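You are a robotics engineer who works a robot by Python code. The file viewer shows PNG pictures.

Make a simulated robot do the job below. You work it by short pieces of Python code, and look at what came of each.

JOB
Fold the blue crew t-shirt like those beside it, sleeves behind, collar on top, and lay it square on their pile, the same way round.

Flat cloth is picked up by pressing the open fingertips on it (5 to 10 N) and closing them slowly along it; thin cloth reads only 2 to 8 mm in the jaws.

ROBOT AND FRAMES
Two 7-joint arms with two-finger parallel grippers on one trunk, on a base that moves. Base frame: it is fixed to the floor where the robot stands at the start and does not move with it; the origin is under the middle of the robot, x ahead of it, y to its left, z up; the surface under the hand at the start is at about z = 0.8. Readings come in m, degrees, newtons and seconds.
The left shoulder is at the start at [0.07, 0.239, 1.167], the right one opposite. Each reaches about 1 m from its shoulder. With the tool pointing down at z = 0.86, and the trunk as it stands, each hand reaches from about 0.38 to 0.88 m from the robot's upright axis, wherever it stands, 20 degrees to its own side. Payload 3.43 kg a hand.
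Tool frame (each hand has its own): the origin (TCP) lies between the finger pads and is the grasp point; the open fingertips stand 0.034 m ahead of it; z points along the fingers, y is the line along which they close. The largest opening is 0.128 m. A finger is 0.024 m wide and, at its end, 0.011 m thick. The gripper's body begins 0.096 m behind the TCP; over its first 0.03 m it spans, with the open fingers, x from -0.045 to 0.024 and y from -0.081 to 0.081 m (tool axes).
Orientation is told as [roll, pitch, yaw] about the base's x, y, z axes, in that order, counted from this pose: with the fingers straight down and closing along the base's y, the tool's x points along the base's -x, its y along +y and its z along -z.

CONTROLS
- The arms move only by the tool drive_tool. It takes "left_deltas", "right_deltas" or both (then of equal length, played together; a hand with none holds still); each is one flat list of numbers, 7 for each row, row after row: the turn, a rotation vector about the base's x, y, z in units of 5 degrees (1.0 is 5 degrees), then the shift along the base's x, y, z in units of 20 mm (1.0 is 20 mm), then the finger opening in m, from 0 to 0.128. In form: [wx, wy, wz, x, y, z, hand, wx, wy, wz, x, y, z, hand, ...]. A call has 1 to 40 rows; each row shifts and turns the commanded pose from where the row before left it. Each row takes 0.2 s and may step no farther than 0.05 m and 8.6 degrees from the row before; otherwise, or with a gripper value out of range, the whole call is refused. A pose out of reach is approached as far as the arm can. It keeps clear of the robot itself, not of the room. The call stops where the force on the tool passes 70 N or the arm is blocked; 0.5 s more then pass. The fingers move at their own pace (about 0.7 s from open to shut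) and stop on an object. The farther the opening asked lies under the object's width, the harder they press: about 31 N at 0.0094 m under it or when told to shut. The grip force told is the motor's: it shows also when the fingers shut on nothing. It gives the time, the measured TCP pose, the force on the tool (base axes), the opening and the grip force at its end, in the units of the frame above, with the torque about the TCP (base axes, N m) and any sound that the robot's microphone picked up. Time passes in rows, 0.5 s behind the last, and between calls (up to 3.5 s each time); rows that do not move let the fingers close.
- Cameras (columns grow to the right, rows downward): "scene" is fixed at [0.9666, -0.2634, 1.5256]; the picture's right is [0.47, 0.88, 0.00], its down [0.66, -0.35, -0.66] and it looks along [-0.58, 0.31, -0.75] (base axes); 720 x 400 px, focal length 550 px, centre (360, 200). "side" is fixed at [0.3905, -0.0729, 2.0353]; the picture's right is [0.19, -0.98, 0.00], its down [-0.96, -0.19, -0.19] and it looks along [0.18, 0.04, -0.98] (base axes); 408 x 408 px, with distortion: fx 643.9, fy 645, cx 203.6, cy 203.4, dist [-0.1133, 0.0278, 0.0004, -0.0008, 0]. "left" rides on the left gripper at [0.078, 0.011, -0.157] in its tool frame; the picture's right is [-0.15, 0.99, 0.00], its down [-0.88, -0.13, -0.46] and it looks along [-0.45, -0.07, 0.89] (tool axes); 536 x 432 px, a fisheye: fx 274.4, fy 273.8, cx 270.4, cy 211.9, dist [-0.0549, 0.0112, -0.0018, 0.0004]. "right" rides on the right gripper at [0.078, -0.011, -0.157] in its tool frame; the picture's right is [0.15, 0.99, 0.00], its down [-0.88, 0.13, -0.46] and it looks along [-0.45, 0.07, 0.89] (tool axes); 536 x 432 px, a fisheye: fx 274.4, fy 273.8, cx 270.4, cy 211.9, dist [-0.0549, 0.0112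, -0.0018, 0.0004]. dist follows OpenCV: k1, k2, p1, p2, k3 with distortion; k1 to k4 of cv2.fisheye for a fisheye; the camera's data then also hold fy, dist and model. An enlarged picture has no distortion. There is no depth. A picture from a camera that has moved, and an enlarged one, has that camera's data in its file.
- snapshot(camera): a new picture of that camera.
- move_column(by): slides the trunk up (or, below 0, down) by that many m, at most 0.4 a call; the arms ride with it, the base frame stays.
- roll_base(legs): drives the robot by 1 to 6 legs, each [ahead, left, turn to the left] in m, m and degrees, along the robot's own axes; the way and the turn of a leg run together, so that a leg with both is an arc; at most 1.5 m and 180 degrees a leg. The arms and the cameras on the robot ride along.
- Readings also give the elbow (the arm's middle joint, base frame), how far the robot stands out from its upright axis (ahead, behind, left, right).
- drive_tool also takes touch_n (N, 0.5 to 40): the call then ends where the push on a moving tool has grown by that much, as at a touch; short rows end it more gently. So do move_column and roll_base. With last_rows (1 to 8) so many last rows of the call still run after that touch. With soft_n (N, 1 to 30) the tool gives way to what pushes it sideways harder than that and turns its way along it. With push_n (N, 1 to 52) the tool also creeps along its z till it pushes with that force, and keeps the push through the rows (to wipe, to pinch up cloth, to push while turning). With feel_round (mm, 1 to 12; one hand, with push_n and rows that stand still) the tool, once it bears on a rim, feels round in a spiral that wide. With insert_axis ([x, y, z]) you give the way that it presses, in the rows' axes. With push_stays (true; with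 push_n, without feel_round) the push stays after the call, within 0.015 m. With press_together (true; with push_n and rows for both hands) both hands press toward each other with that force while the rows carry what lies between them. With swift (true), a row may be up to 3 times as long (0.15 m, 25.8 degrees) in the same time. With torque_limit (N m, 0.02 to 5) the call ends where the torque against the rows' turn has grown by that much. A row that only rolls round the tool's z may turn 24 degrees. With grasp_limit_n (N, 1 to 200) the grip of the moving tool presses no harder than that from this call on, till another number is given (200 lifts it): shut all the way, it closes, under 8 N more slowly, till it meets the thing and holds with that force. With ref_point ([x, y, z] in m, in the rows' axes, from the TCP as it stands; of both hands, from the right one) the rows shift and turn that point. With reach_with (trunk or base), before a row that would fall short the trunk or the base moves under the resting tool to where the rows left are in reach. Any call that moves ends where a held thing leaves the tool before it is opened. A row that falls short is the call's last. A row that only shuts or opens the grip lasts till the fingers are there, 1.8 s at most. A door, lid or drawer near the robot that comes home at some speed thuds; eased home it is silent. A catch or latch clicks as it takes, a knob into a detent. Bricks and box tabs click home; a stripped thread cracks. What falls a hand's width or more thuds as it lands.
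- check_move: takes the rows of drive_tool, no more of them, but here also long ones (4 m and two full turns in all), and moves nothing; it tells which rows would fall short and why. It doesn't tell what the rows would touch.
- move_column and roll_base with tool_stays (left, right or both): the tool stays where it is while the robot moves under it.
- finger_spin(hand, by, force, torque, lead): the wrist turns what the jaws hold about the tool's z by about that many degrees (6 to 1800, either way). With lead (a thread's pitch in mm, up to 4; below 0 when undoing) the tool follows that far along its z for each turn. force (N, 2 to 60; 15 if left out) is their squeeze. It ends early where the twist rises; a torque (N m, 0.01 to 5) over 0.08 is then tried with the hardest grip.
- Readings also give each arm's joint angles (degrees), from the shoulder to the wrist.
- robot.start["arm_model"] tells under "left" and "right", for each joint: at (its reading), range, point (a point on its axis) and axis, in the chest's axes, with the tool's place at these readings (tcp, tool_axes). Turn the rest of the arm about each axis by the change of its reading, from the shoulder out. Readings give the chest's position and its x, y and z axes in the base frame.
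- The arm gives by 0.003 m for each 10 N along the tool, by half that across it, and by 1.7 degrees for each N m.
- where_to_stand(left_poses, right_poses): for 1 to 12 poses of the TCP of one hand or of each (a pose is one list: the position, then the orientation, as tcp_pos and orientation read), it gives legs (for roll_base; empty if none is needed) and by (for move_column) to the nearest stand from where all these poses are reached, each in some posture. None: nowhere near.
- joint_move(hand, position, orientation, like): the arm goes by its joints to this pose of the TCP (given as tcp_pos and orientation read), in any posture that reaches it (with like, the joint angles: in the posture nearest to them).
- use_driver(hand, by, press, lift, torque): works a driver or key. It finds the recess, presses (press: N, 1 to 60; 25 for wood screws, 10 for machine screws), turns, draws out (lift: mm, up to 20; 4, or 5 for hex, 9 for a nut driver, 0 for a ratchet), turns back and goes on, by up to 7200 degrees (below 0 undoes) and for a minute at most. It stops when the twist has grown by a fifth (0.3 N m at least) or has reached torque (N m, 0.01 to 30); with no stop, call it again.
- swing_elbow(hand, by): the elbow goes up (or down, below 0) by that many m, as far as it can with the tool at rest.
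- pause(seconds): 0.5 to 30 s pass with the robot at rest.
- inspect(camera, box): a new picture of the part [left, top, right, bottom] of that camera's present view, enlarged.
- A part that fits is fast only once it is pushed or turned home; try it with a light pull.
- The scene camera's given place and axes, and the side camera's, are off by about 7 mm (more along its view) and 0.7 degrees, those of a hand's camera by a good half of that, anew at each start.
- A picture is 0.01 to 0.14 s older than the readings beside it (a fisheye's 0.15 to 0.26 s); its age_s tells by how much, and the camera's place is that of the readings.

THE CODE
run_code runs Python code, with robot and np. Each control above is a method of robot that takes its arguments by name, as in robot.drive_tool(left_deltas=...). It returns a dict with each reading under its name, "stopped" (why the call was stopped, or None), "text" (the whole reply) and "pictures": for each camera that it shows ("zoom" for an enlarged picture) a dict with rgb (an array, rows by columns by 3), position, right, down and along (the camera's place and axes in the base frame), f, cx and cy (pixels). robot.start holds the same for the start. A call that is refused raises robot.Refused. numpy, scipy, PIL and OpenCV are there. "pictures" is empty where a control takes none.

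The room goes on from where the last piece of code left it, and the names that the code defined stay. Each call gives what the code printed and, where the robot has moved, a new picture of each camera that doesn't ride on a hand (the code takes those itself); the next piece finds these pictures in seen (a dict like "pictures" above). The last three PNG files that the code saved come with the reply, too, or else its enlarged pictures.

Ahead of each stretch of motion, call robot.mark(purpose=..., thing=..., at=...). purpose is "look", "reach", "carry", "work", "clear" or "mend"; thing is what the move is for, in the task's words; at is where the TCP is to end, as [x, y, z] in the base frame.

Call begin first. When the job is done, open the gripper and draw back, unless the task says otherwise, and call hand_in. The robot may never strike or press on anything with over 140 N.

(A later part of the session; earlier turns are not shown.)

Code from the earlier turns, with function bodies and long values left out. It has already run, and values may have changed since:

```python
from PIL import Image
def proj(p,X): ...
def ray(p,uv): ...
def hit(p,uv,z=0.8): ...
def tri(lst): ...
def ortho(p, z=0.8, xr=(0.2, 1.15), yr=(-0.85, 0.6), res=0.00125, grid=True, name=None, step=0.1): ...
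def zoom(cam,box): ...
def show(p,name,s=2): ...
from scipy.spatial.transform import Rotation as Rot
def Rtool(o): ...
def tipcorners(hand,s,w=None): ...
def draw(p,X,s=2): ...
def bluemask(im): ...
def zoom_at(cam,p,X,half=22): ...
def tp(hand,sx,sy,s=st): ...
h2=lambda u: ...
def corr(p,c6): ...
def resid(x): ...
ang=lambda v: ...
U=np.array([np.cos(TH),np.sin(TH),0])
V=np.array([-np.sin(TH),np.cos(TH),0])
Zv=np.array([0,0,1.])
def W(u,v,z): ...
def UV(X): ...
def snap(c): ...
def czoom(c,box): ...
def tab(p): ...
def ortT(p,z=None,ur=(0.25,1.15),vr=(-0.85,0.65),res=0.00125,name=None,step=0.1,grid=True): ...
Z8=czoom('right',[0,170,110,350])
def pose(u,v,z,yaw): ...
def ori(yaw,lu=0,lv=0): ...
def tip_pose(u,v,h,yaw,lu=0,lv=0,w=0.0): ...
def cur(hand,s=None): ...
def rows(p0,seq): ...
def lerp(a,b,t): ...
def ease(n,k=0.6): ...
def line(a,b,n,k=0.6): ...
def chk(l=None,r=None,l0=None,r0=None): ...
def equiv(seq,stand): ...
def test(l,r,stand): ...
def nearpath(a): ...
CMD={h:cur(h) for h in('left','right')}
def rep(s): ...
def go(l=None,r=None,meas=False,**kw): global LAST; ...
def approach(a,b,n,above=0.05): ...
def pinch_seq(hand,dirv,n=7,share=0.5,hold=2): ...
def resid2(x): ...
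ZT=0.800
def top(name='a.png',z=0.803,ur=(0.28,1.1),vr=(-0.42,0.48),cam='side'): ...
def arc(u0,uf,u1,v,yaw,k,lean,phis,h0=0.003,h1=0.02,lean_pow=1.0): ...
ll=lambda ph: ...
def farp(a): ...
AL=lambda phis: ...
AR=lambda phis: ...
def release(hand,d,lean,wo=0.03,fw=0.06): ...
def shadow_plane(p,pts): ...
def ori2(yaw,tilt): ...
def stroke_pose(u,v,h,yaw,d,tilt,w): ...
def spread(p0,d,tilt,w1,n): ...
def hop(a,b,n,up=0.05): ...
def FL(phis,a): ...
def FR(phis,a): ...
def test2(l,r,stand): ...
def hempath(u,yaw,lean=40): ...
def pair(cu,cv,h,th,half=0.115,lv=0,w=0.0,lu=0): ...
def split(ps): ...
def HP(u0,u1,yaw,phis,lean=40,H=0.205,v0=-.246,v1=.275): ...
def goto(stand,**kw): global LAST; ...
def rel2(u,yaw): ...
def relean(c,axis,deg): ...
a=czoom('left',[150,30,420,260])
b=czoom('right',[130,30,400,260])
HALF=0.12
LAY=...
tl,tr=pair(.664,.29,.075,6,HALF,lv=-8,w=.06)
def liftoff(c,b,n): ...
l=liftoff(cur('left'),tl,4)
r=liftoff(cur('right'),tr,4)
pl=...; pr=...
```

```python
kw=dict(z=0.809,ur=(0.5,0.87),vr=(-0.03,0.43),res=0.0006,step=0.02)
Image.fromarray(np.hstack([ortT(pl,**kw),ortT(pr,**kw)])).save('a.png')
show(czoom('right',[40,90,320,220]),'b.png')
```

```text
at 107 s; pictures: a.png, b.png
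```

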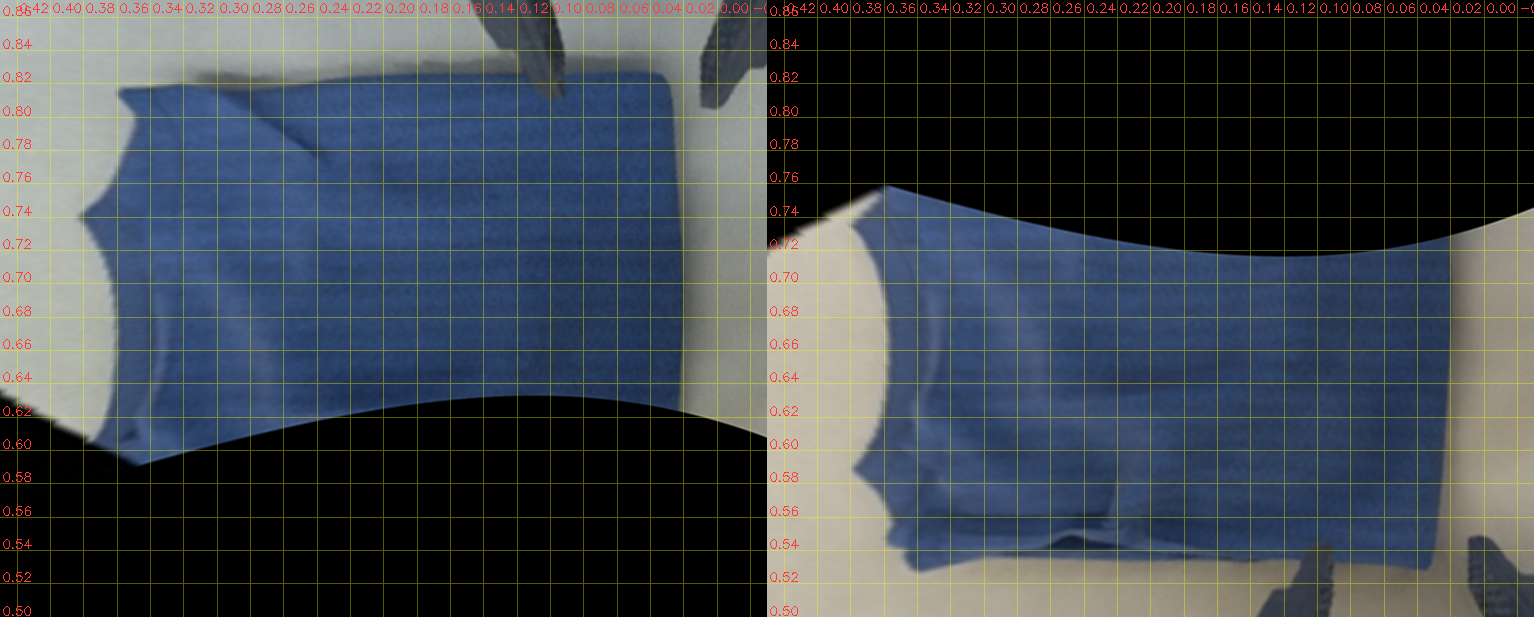

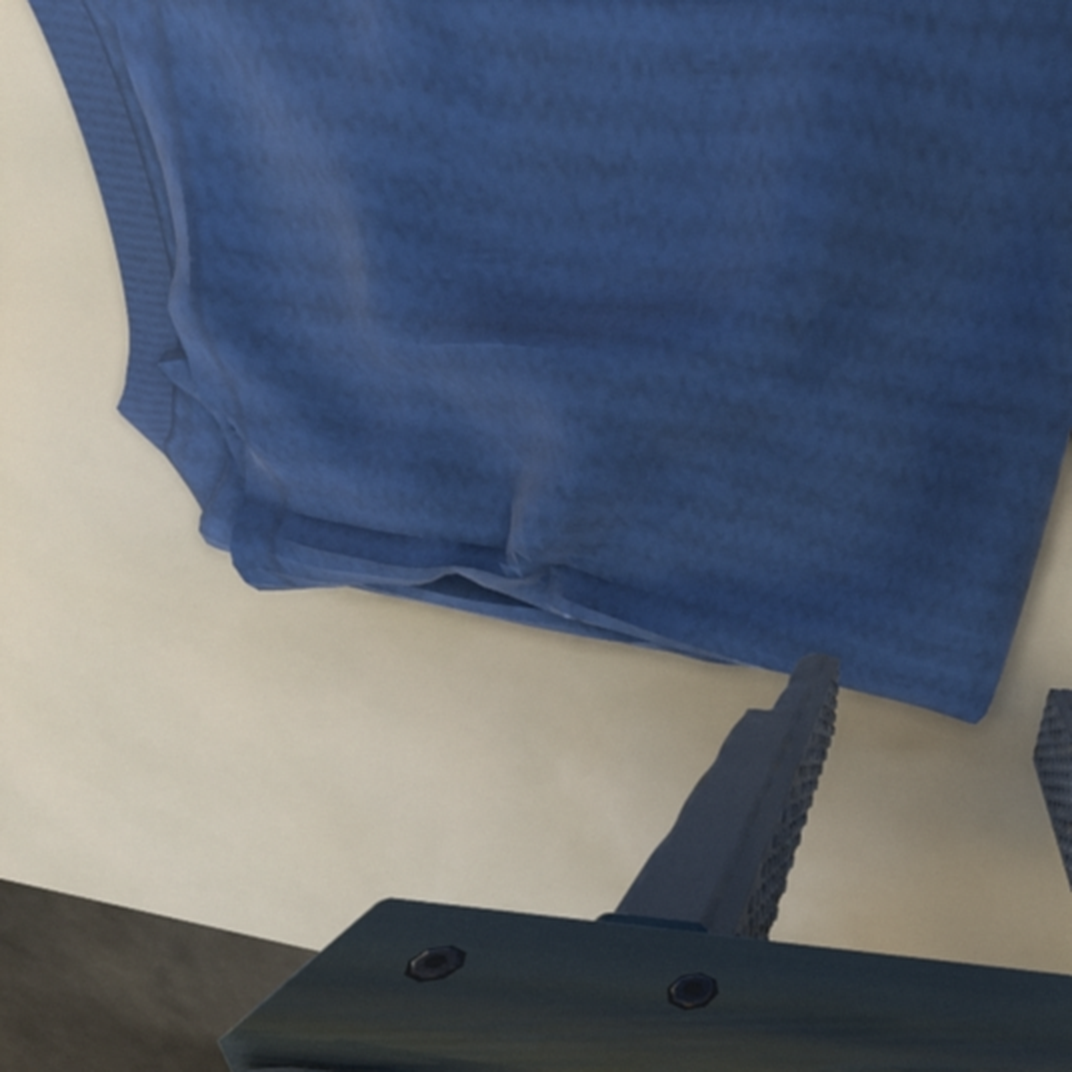

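```python
gl,gr=pair(.678,.0445,.013,0,HALF,lv=-8,w=.048)
l=approach(cur('left'),gl,7,0.03); r=approach(cur('right'),gr,7,0.03)
robot.mark(purpose='reach',thing='folded edge of the blue t-shirt',at=list(gl[0]))
s=go(l,r,meas=True)
s=go([CMD['left']]*7,[CMD['right']]*7,push_n=6)
a=czoom('left',[180,90,380,260]);b=czoom('right',[170,90,370,260]); Image.fromarray(np.hstack([a['rgb'],b['rgb']])).save('a.png')
show(czoom('scene',[330,225,440,300]),'b.png')
```

```text
left tip uvh [0.7976 0.0461 0.013 ] ori [8.3, -0.1, -8.6] w 0.0483 grip 0.0 F [0.3, -0.5, 0.3] q [88.7, 11.5, -101.6, 78.0, -92.9, 85.4, -116.8]
right tip uvh [0.5582 0.0458 0.0131] ori [-7.8, -0.1, 171.5] w 0.0498 grip 0.1 F [0.5, -0.5, 0.9] q [92.2, 11.6, -106.8, 120.4, -100.0, 67.6, 114.4]
stopped None t 109.1 base [0.126, -0.0595, -4.8] chest [0.1349, -0.0602, 1.1673]
left tip uvh [0.7981 0.0465 0.0054] ori [8.0, 0.1, -8.2] w 0.0483 grip 0.1 F [0.4, -0.7, 4.5] q [88.1, 11.5, -101.7, 77.4, -93.1, 84.9, -116.9]
right tip uvh [0.5577 0.0464 0.0081] ori [-7.9, -0.1, 171.5] w 0.0498 grip 0.0 F [0.3, -0.9, 2.1] q [91.7, 11.5, -107.1, 120.2, -100.7, 67.5, 114.4]
stopped None t 110.7 base [0.126, -0.0596, -4.8] chest [0.1344, -0.0603, 1.1673]
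at 111 s; pictures: scene, side, a.png, b.png
```

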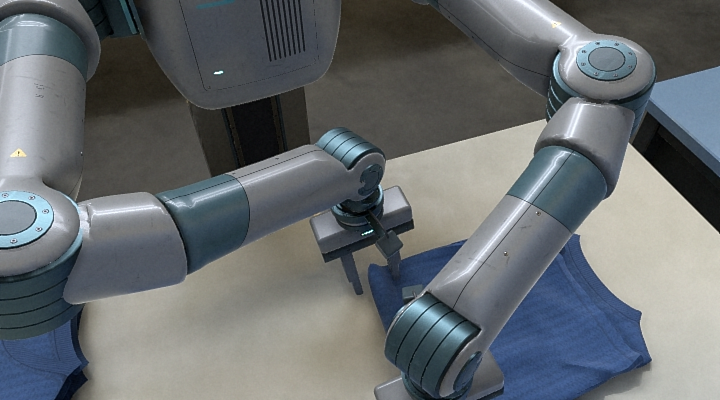

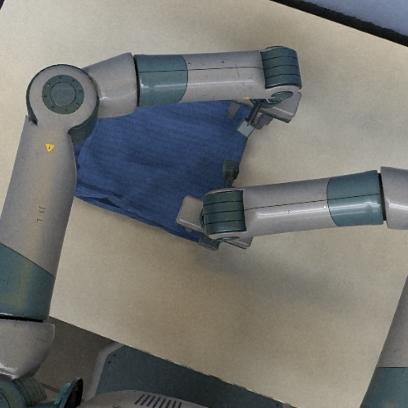

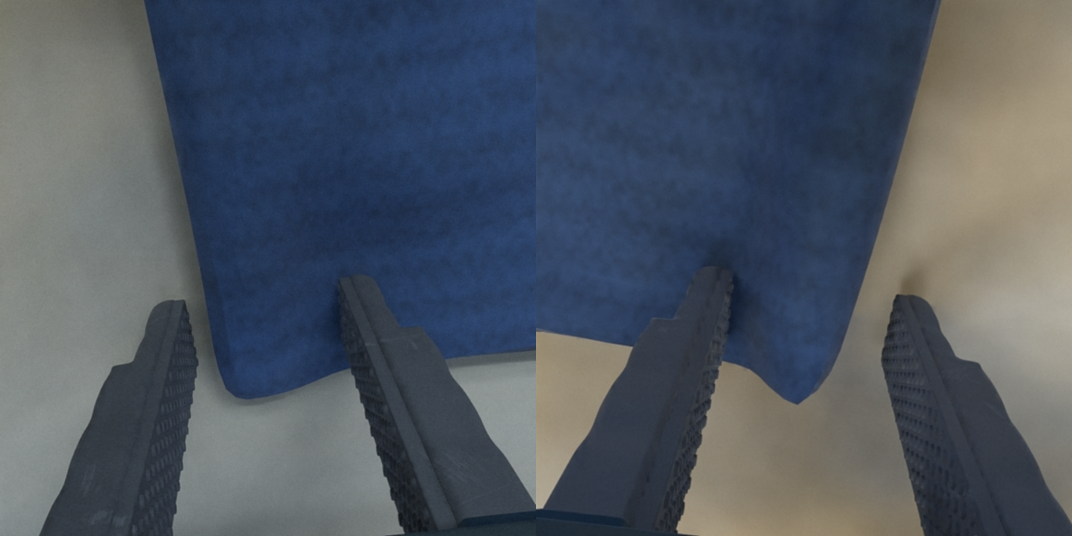

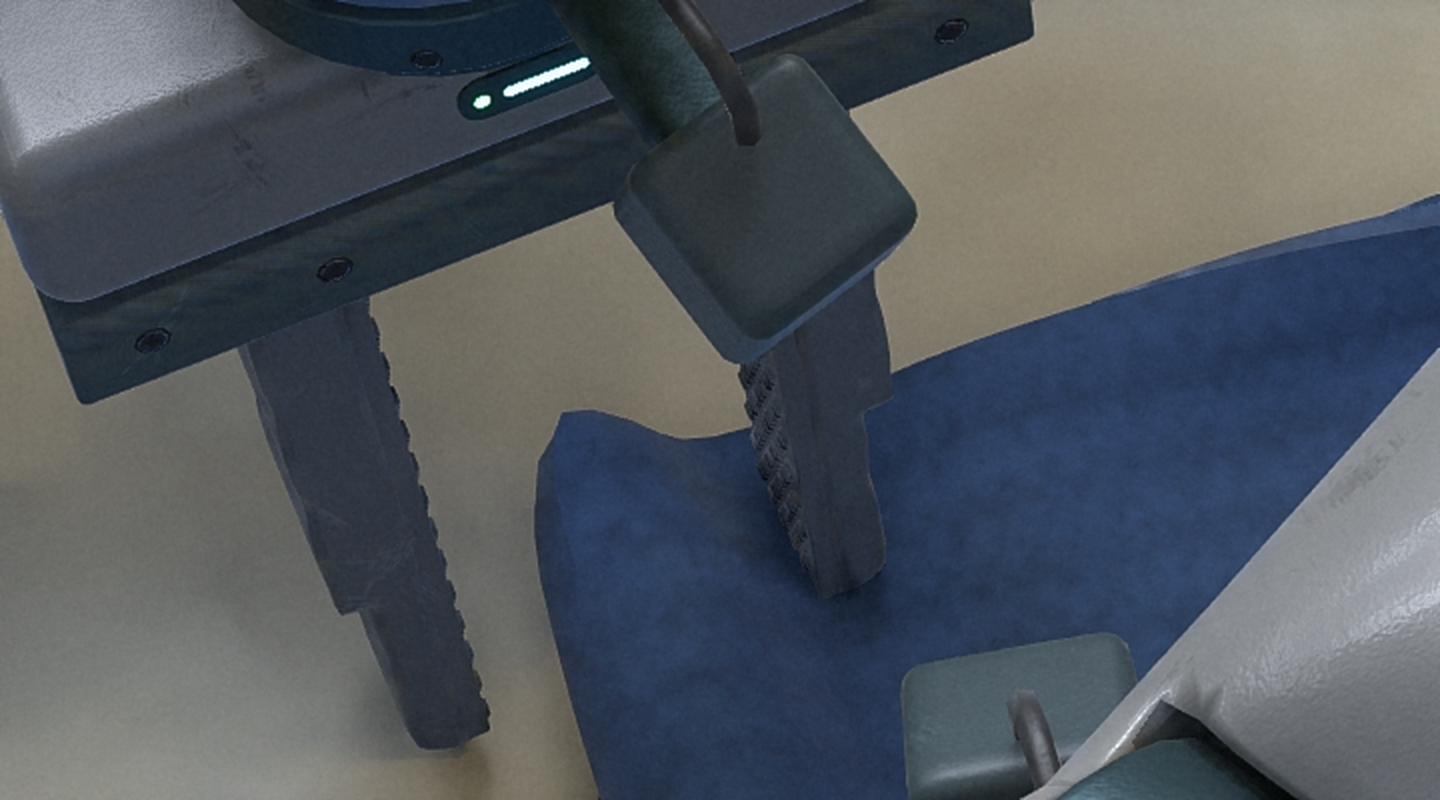

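```python
def scoop(hand,n=7,wf=0.012,dl=8):
    p,r,w=cur(hand); tip=p-r.apply([0,0,0.034])
    y=r.apply([0,1,0]); y=y*np.sign(y@V); inner=tip+y*w/2
    seq=[(p,r,w)]*3
    for k,x in enumerate(list(np.linspace(w,0.008,n+1)[1:])+[0,0,0]):
        t=min(1,(w-x)/(w-wf)); dr=Rot.from_rotvec(np.radians(dl*t)*U); r2=dr*r
        tp_=inner-dr.apply(y)*max(x,wf)/2
        seq.append((tp_+r2.apply([0,0,0.034]),r2,x))
    return seq
l=scoop('left'); r=scoop('right')
robot.mark(purpose='reach',thing='folded edge of the blue t-shirt',at=list(l[-1][0]))
s=go(l,r,meas=True,push_n=6)
a=czoom('left',[180,90,380,260]);b=czoom('right',[170,90,370,260]); Image.fromarray(np.hstack([a['rgb'],b['rgb']])).save('a.png')
show(czoom('scene',[330,225,440,300]),'b.png')
```

```text
left tip uvh [0.7974 0.0635 0.0085] ori [16.2, 0.0, -8.4] w 0.0078 grip 24.1 F [-0.3, -1.2, 6.4] q [89.3, 8.6, -104.9, 75.6, -94.3, 89.7, -116.1]
right tip uvh [0.5579 0.065  0.0089] ori [-16.0, 0.0, 171.6] w 0.0084 grip 22.2 F [0.4, -1.8, 5.2] q [88.8, 14.5, -105.6, 122.0, -106.6, 62.6, 114.9]
stopped None t 113.9 base [0.126, -0.0596, -4.8] chest [0.1336, -0.0607, 1.1673]
at 114 s; pictures: scene, side, a.png, b.png
```

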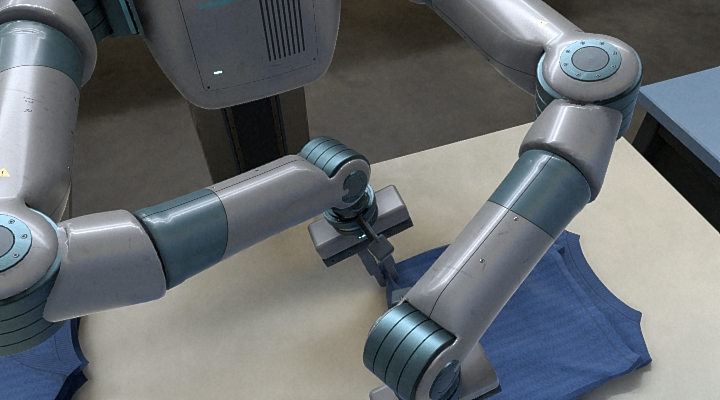

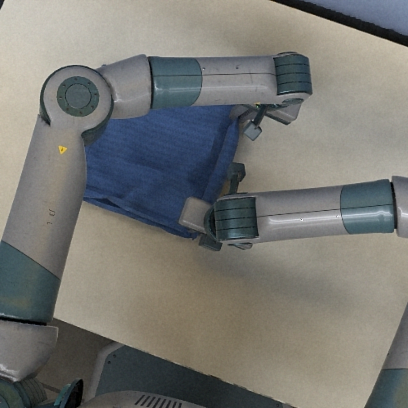

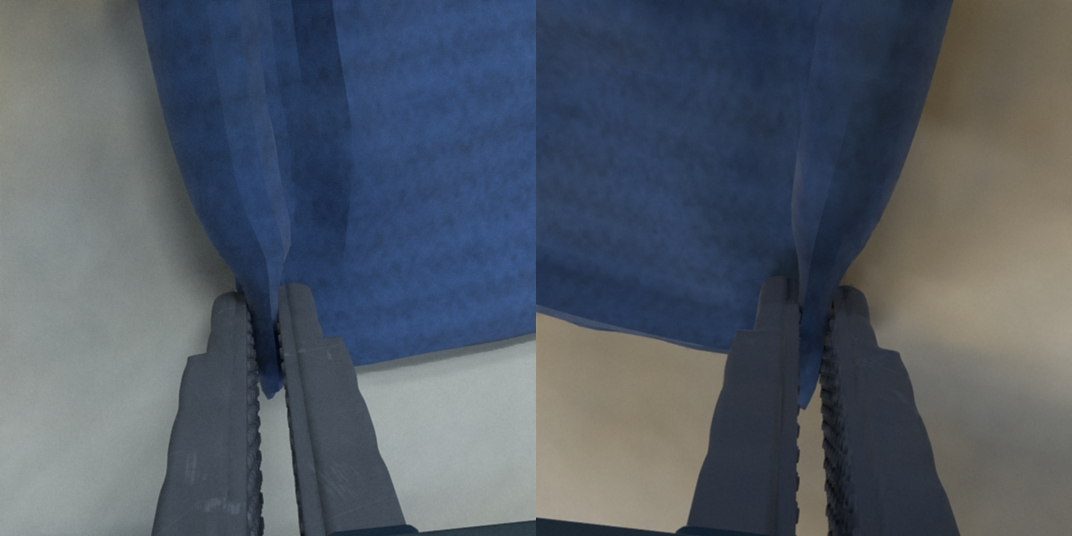

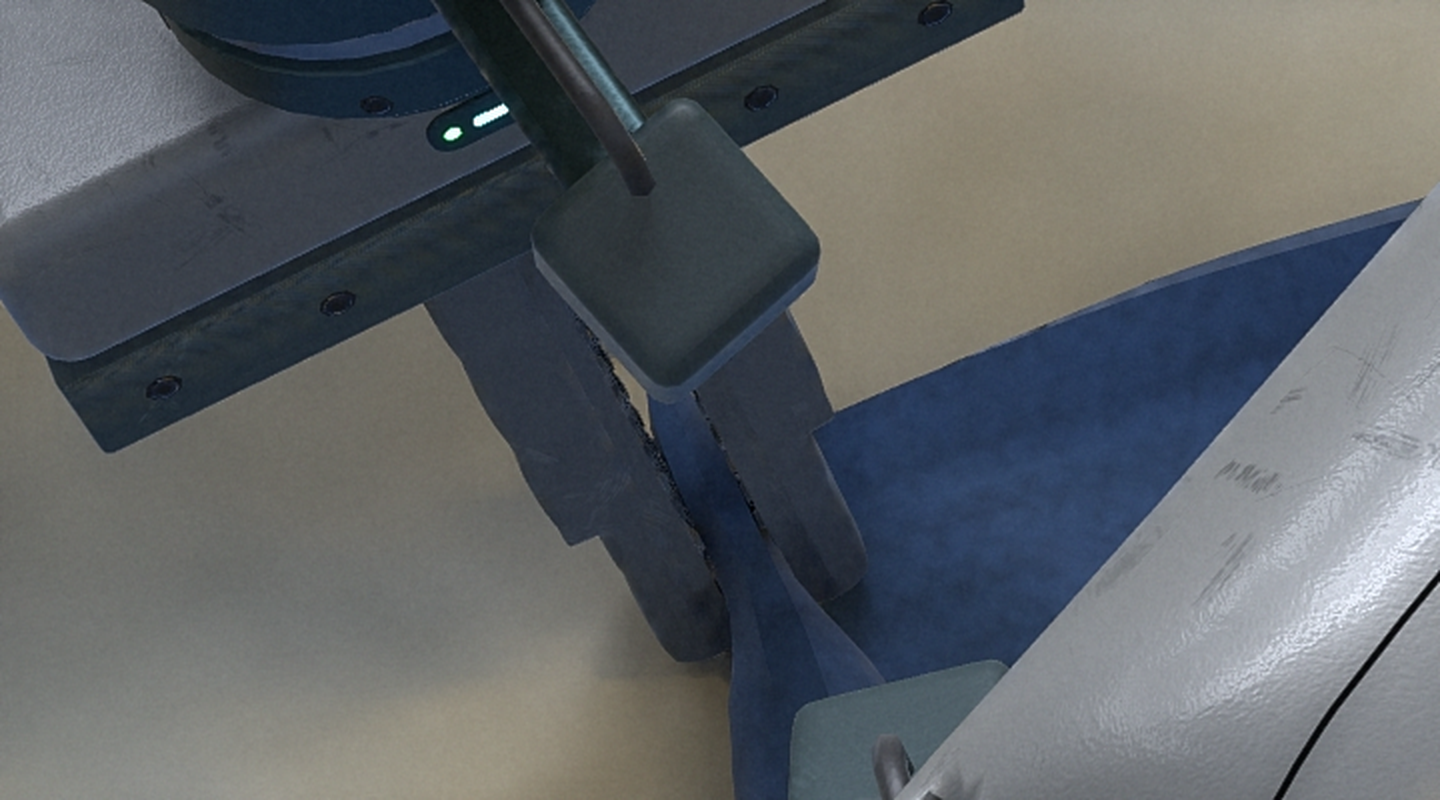

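```python
from scipy.interpolate import PchipInterpolator
def curve(pts,n,k=0.6,wt=None):
    pts=np.array(pts,float); wt=np.ones(pts.shape[1]) if wt is None else np.array(wt)
    d=np.r_[0,np.cumsum(np.linalg.norm(np.diff(pts,axis=0)*wt,axis=1))]
    return PchipInterpolator(d/d[-1],pts)(ease(n,k))
ps=[pair(.678,v,h,0,HALF,lv=le) for v,h,le in curve([(.064,.009,-16),(.072,.06,-15),(.10,.16,-8),(.135,.26,-2),(.14,.315,0)],16,wt=[1,1,0])]
l,r=split(ps)
if 'short' not in chk(l,r):
    robot.mark(purpose='carry',thing='folded blue t-shirt',at=list(l[-1][0]+Zv*0.1))
    s=go(l,r,meas=True)
    if s['stopped'] is None and min(s['left_width'],s['right_width'])>0.005:
        s=robot.move_column(by=0.1); LAST=s; rep(s)
    show(snap('left'),'a.png');show(snap('right'),'b.png')
```

```text
every row is in reach
left tip uvh [0.7987 0.1407 0.313 ] ori [0.0, 0.1, -8.4] w 0.0075 grip 22.4 F [-0.2, 0.0, -1.1] q [109.4, 23.9, -88.6, 76.5, -74.8, 102.9, -129.3]
right tip uvh [0.5584 0.1395 0.3123] ori [0.2, -0.2, 171.5] w 0.0081 grip 22.1 F [0.5, -0.1, -0.8] q [116.5, -2.9, -84.5, 94.4, -63.4, 91.8, 102.7]
stopped None t 118.5 base [0.126, -0.0595, -4.8] chest [0.1349, -0.0591, 1.1673]
left tip uvh [0.7997 0.1409 0.4117] ori [0.0, 0.1, -8.4] w 0.0075 grip 22.9 F [0.0, 0.0, -0.6] q [109.5, 23.9, -88.9, 76.4, -74.6, 102.7, -129.3]
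right tip uvh [0.5592 0.1401 0.412 ] ori [0.2, -0.2, 171.5] w 0.0081 grip 21.3 F [0.9, 0.1, -0.6] q [117.0, -2.9, -85.0, 94.2, -62.9, 91.3, 102.5]
stopped None t 120.5 base [0.126, -0.0595, -4.8] chest [0.1359, -0.0589, 1.2664]
at 121 s; pictures: scene, side, a.png, b.png
```

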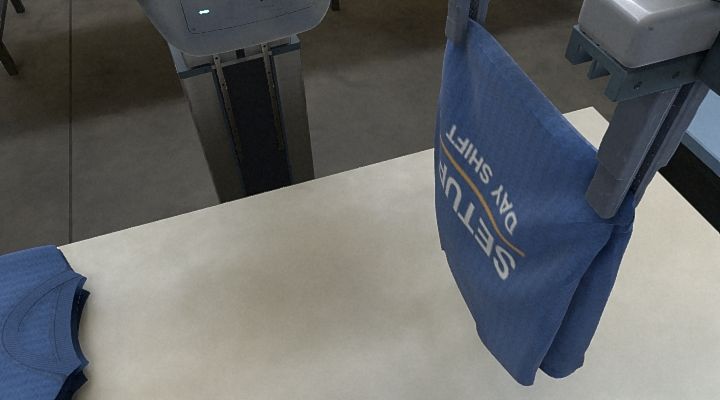

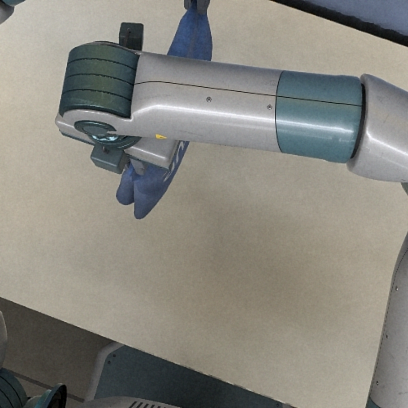

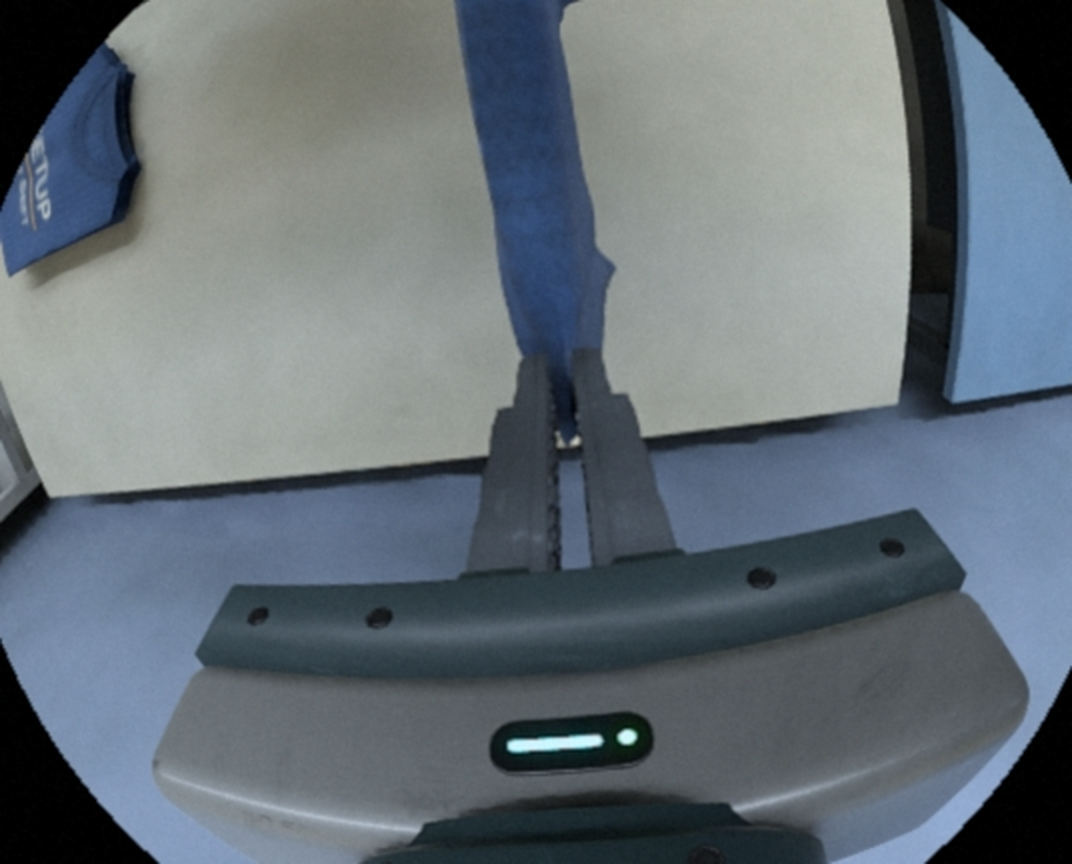

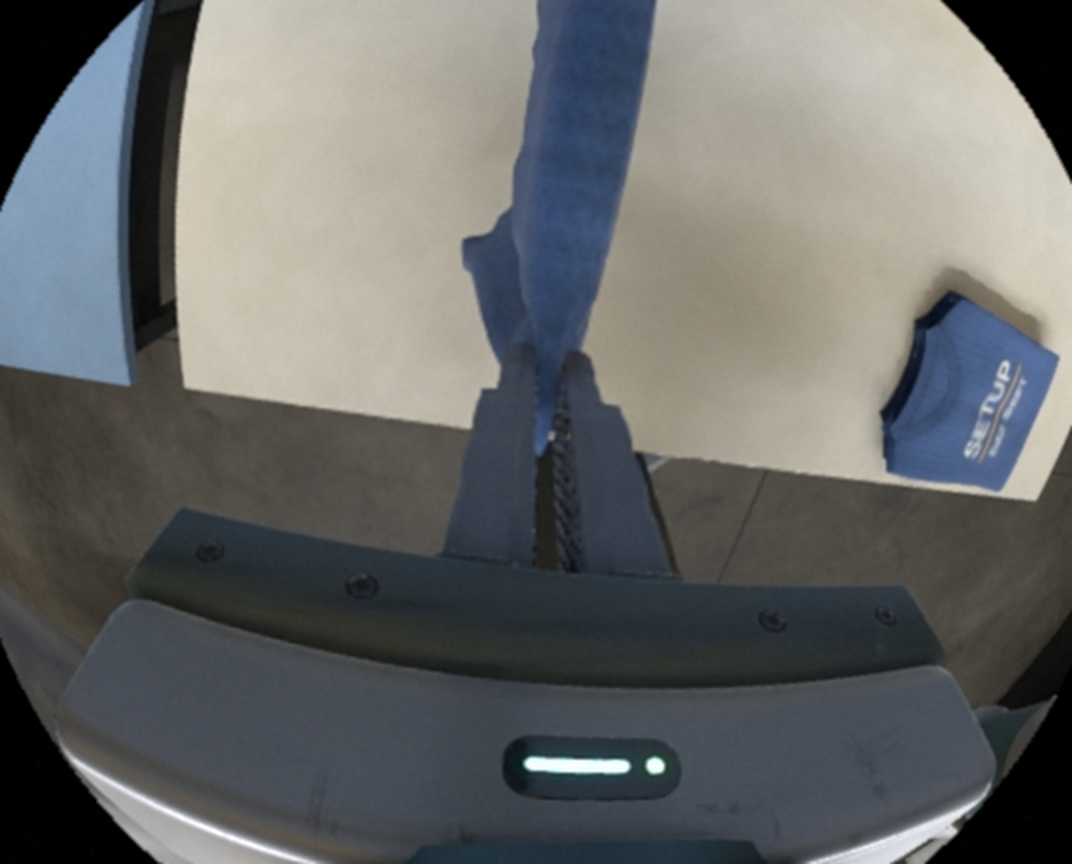

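```python
pl=snap('left');pr=snap('right')
print(UV(hit(pr,(517.5,250),0.8)),UV(hit(pl,(24,249),0.8)))
zr=czoom('right',[420,110,536,330]); show(zr,'a.png')
zl=czoom('left',[0,60,90,290]); show(zl,'b.png')
LAY=[(-.29,.41,-26),(-.305,.34,-26),(-.36,.305,-26),(-.44,.285,-26),(-.52,.22,-28),(-.59,.15,-30),(-.65,.09,-33),(-.70,.065,-35),(-.76,.07,-28)]
TRUE_Z=LAST['chest position'][2]
for st_ in [(-0.02,-0.6,0),(-0.02,-0.62,2),(-0.03,-0.64,4),(-0.02,-0.64,0),(-0.04,-0.62,2)]:
    stand=(*st_,0); b=np.array(stand[:2])
    ps=[pair(b[0]+.54-.04*th/180,b[1]+.18+.14*(th/180)**2,.41,th,HALF,lv=-26*max(0,th-90)/90) for th in (30,60,90,120,150)]+[pair(.482,v,h,180,HALF,lv=le) for v,h,le in LAY]
    print(stand,test2(*split(ps),stand))
```

```text
[ 0.30047788 -0.98197384  0.8       ] [ 1.05190845 -0.97918402  0.8       ]
(-0.02, -0.6, 0, 0) left 14 the arm would meet the robot's body 0.008
(-0.02, -0.62, 2, 0) ok
(-0.03, -0.64, 4, 0) ok
(-0.02, -0.64, 0, 0) ok
(-0.04, -0.62, 2, 0) ok
at 121 s; pictures: scene, side, a.png, b.png
```

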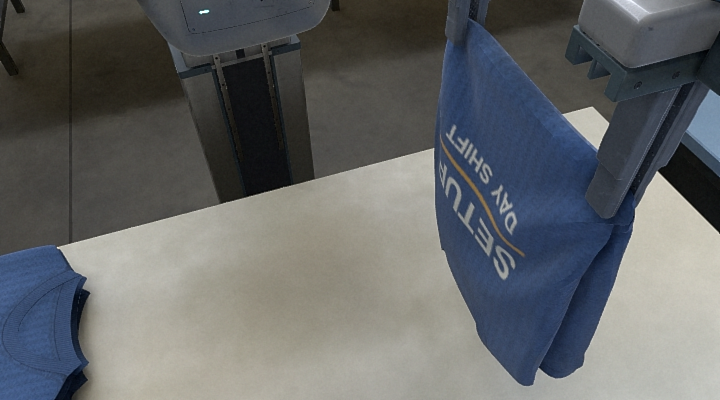

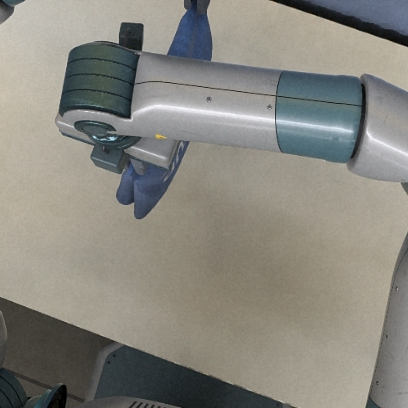

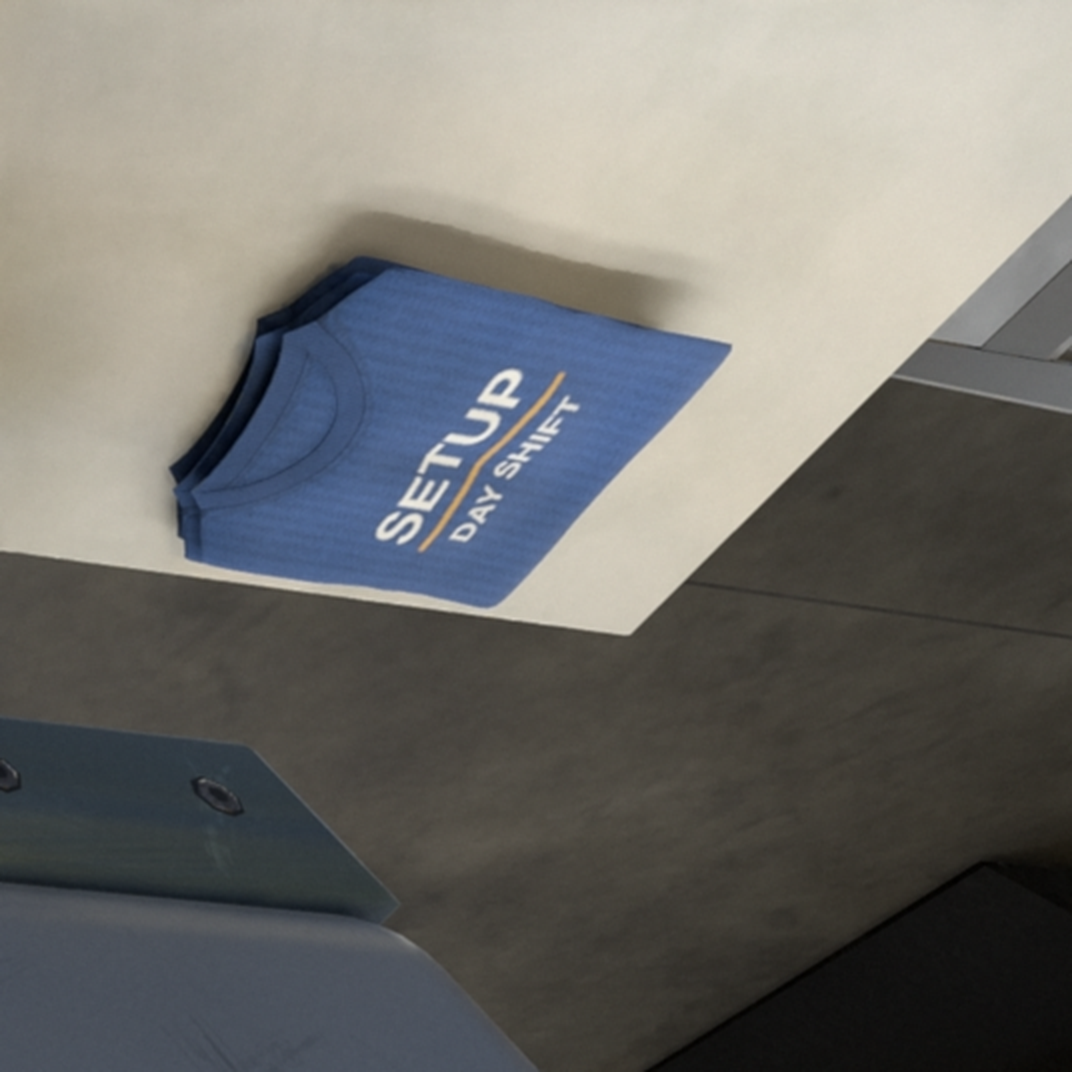

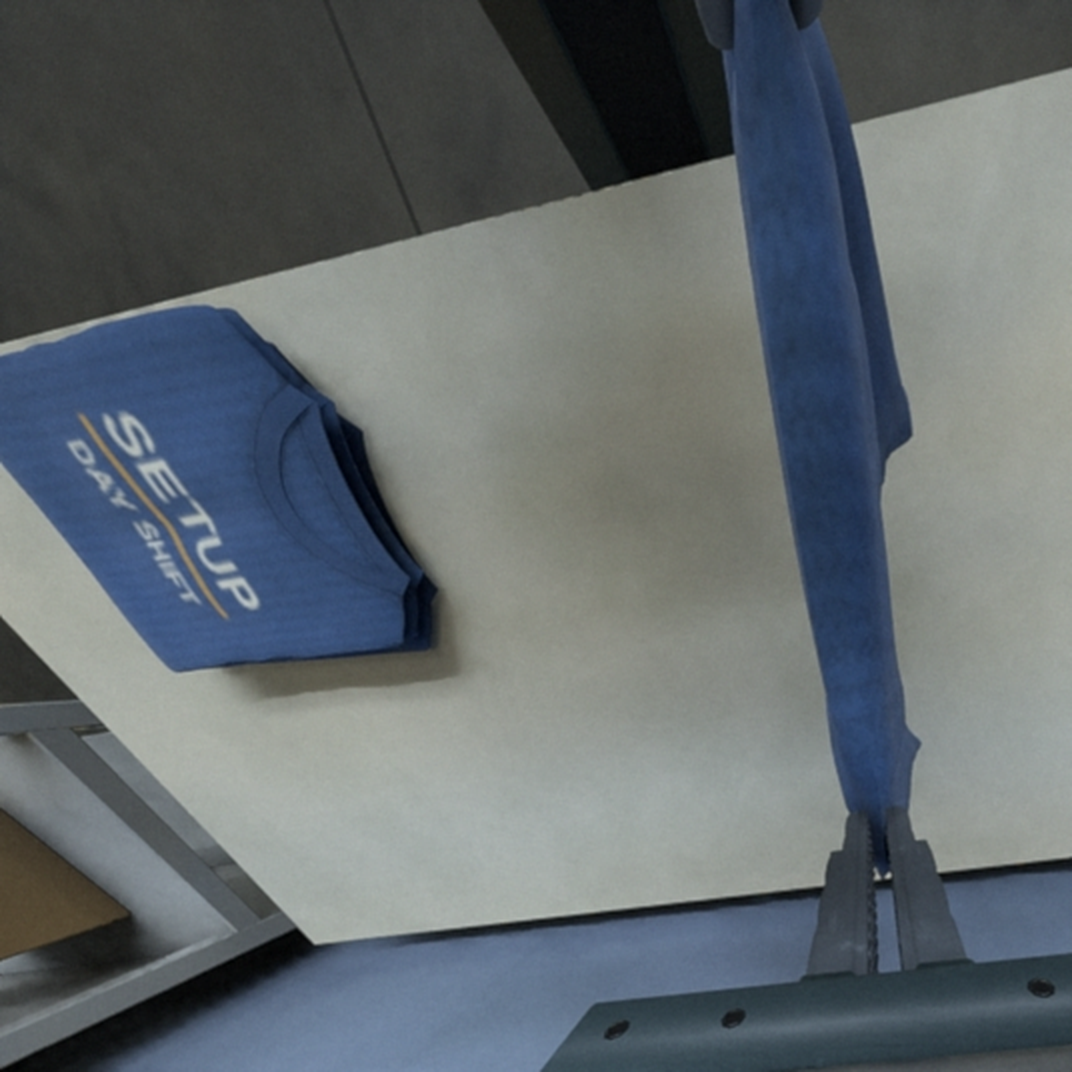

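```python
def az(p,uv):
    d=UV(ray(p,h2(uv))); return UV(p['position'])[:2],d[:2]/np.linalg.norm(d[:2]),d
for uv in [(895,378),(1072,410),(935,340),(1072,360)]: print(az(zr,uv))
for uv in [(0,705),(75,700),(0,735)]: print(az(zl,uv))
a=az(zr,(1072,410)); b=az(zl,(0,705)); t=np.linalg.solve(np.array([a[1],-b[1]]).T,b[0]-a[0]); print('upright',a[0]+t[0]*a[1])
c=az(corr(Z8,np.zeros(6)),(0,180)); print(c)
for uv in [(985,862),(650,1070)]: print('machine foot',UV(hit(zr,h2(uv),0)))
```

```text
(array([0.63152101, 0.15459294]), array([-0.0268086 , -0.99964058]), array([-0.02378154, -0.88676765, -0.46160326]))
(array([0.63152101, 0.15459294]), array([-0.02467732, -0.99969547]), array([-0.02255316, -0.91364432, -0.40588843]))
(array([0.63152101, 0.15459294]), array([ 0.004378  , -0.99999042]), array([ 0.00388492, -0.88736265, -0.46105578]))
(array([0.63152101, 0.15459294]), array([ 0.00595402, -0.99998227]), array([ 0.00540489, -0.90775536, -0.41946513]))
(array([0.71872938, 0.14543057]), array([-0.0963418 , -0.99534831]), array([-0.0865724 , -0.89441639, -0.43877619]))
(array([0.71872938, 0.14543057]), array([-0.09719848, -0.99526502]), array([-0.08558938, -0.8763935 , -0.4739292 ]))
(array([0.71872938, 0.14543057]), array([-0.06573879, -0.99783687]), array([-0.05945859, -0.90251088, -0.42654282]))
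upright [ 0.60136292 -1.06713241]
(array([ 0.42693396, -0.18148898]), array([ 0.53080803, -0.84749209]), array([ 0.49603407, -0.79197173, -0.35599294]))
machine foot [-0.80564578 -4.38415361  0.        ]
machine foot [-2.13142402 -4.34071921  0.        ]
at 121 s; pictures: none, as the robot has not moved
```

```python
S2=(-0.03,-0.63,2.5,0)
el,er=[equiv([p],S2)[0] for p in pair(.482,-.29,.41,180,HALF,lv=-26)]
tipof=lambda p:UV(p[0]-p[1].apply([0,0,0.034]))
ce=(tipof(el)+tipof(er))/2; d=tipof(el)-tipof(er); the=np.degrees(np.arctan2(d[1],d[0]))%360
c0=(tipof(cur('left'))+tipof(cur('right')))/2; print(c0,ce,the)
ps=[]
for t in ease(34,0.6):
    th=the*t; g=np.clip((t-0.35)/0.65,0,1); g=g*g*(3-2*g); a=26*g; c=c0+(ce-c0)*g
    ps.append(pair(c[0],c[1],c[2]-ZT,th,HALF,lv=a*np.cos(np.radians(th)),lu=-a*np.sin(np.radians(th))))
l,r=split(ps)
if 'short' not in chk(l,r):
    robot.mark(purpose='carry',thing='folded blue t-shirt',at=list(pair(.482,-.29,.41,180,HALF,lv=-26)[0][0]))
    s=go(l,r,meas=True)
    show(snap('left'),'a.png');show(snap('right'),'b.png')
```

```text
[0.67946465 0.14052012 1.21185023] [0.63871877 0.30931119 1.21      ] 181.1
every row is in reach
left tip uvh [0.5175 0.3076 0.4108] ori [-26.1, -0.2, 172.7] w 0.0069 grip 21.1 F [1.1, 0.0, -0.8] q [139.6, 44.6, -114.3, 133.0, -63.0, 103.3, 74.3]
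right tip uvh [0.7577 0.3117 0.4105] ori [25.8, 0.4, -7.2] w 0.0072 grip 18.9 F [0.6, -1.1, 0.4] q [101.2, -17.3, -72.1, 44.8, -82.2, 84.0, -112.9]
stopped None t 128.8 base [0.126, -0.0595, -4.8] chest [0.1348, -0.0576, 1.2678]
at 130 s; pictures: scene, side, a.png, b.png
```

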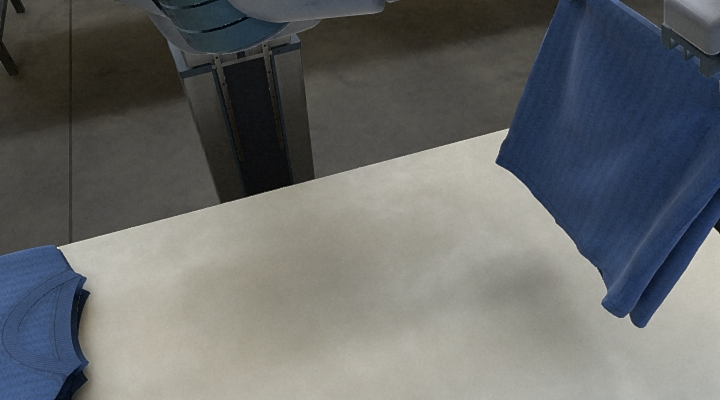

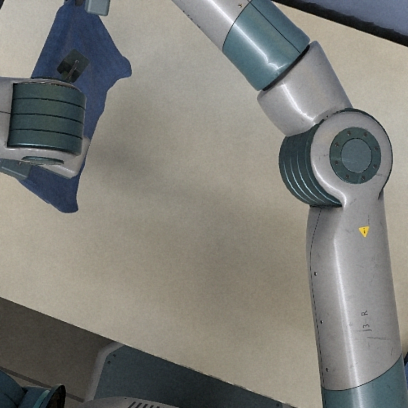

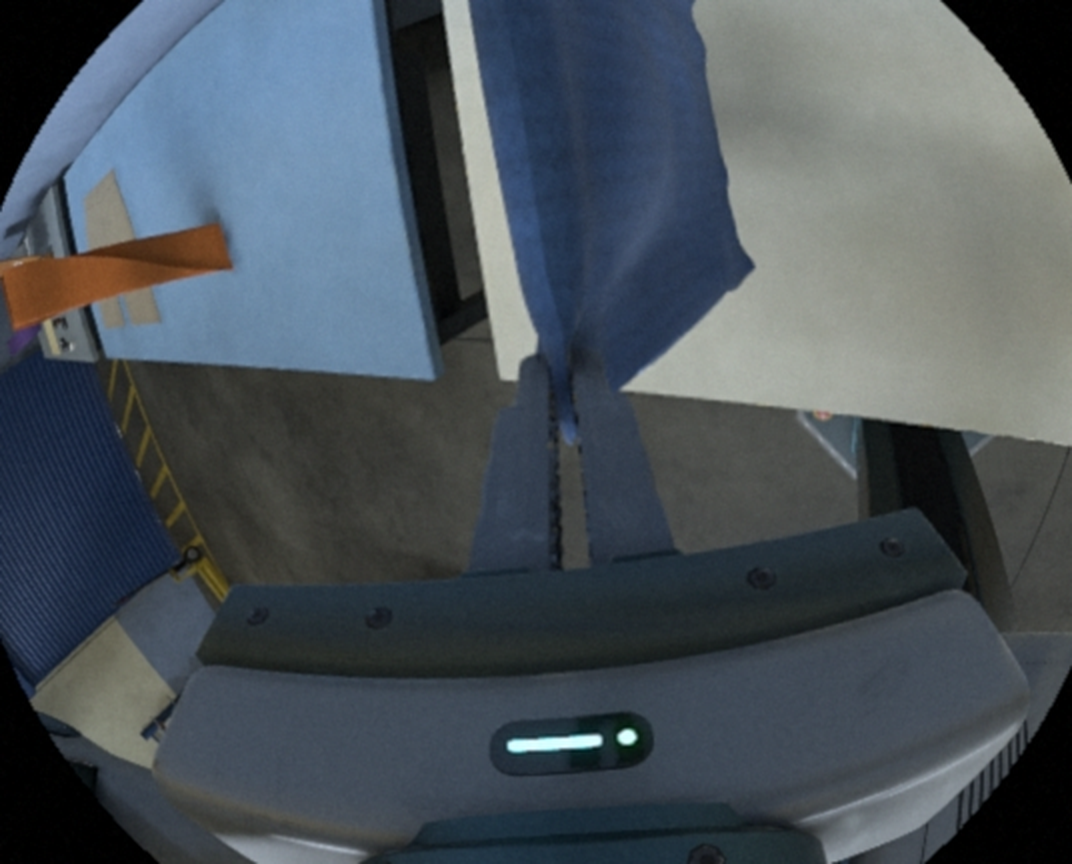

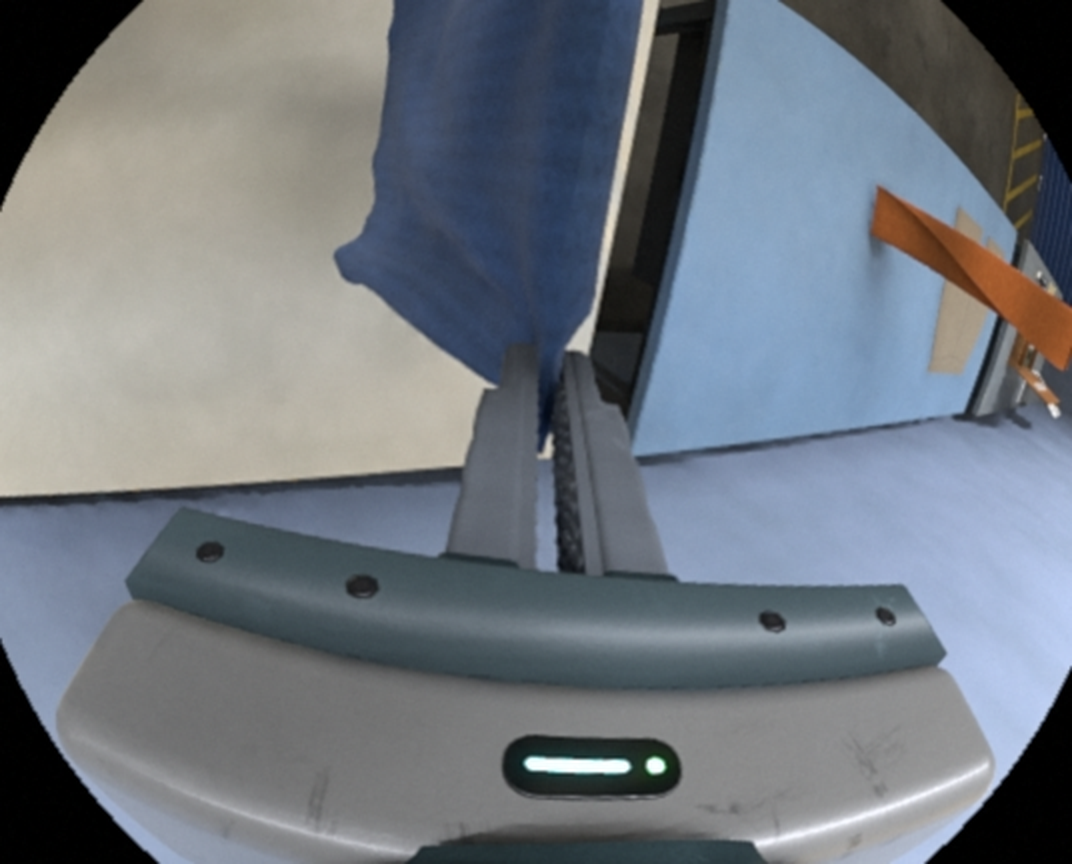

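```python
robot.mark(purpose='carry',thing='folded blue t-shirt',at=list(pair(.482,-.29,.41,180,HALF,lv=-26)[0][0]))
s=goto(S2[:3])
pl=snap('left');pr=snap('right'); show(pl,'a.png');show(pr,'b.png')
```

```text
leg [-0.194 -0.58  -1.1  ]
left tip uvh [ 0.3659 -0.293   0.41  ] ori [-25.9, -0.3, 171.9] w 0.0069 grip 20.6 F [0.6, 0.3, -0.9] q [139.6, 44.6, -114.3, 132.8, -63.0, 103.3, 74.1]
right tip uvh [ 0.6053 -0.2909  0.4089] ori [25.6, 0.4, -8.0] w 0.0072 grip 19.1 F [0.3, -0.7, 0.5] q [101.2, -17.5, -72.2, 44.6, -82.3, 83.9, -112.9]
stopped None t 133.4 base [-0.1162, -0.63, -5.5] chest [-0.1073, -0.624, 1.2677]
stand [-0.023 -0.64 ] 2.9000000000000004
at 134 s; pictures: scene, side, a.png, b.png
```

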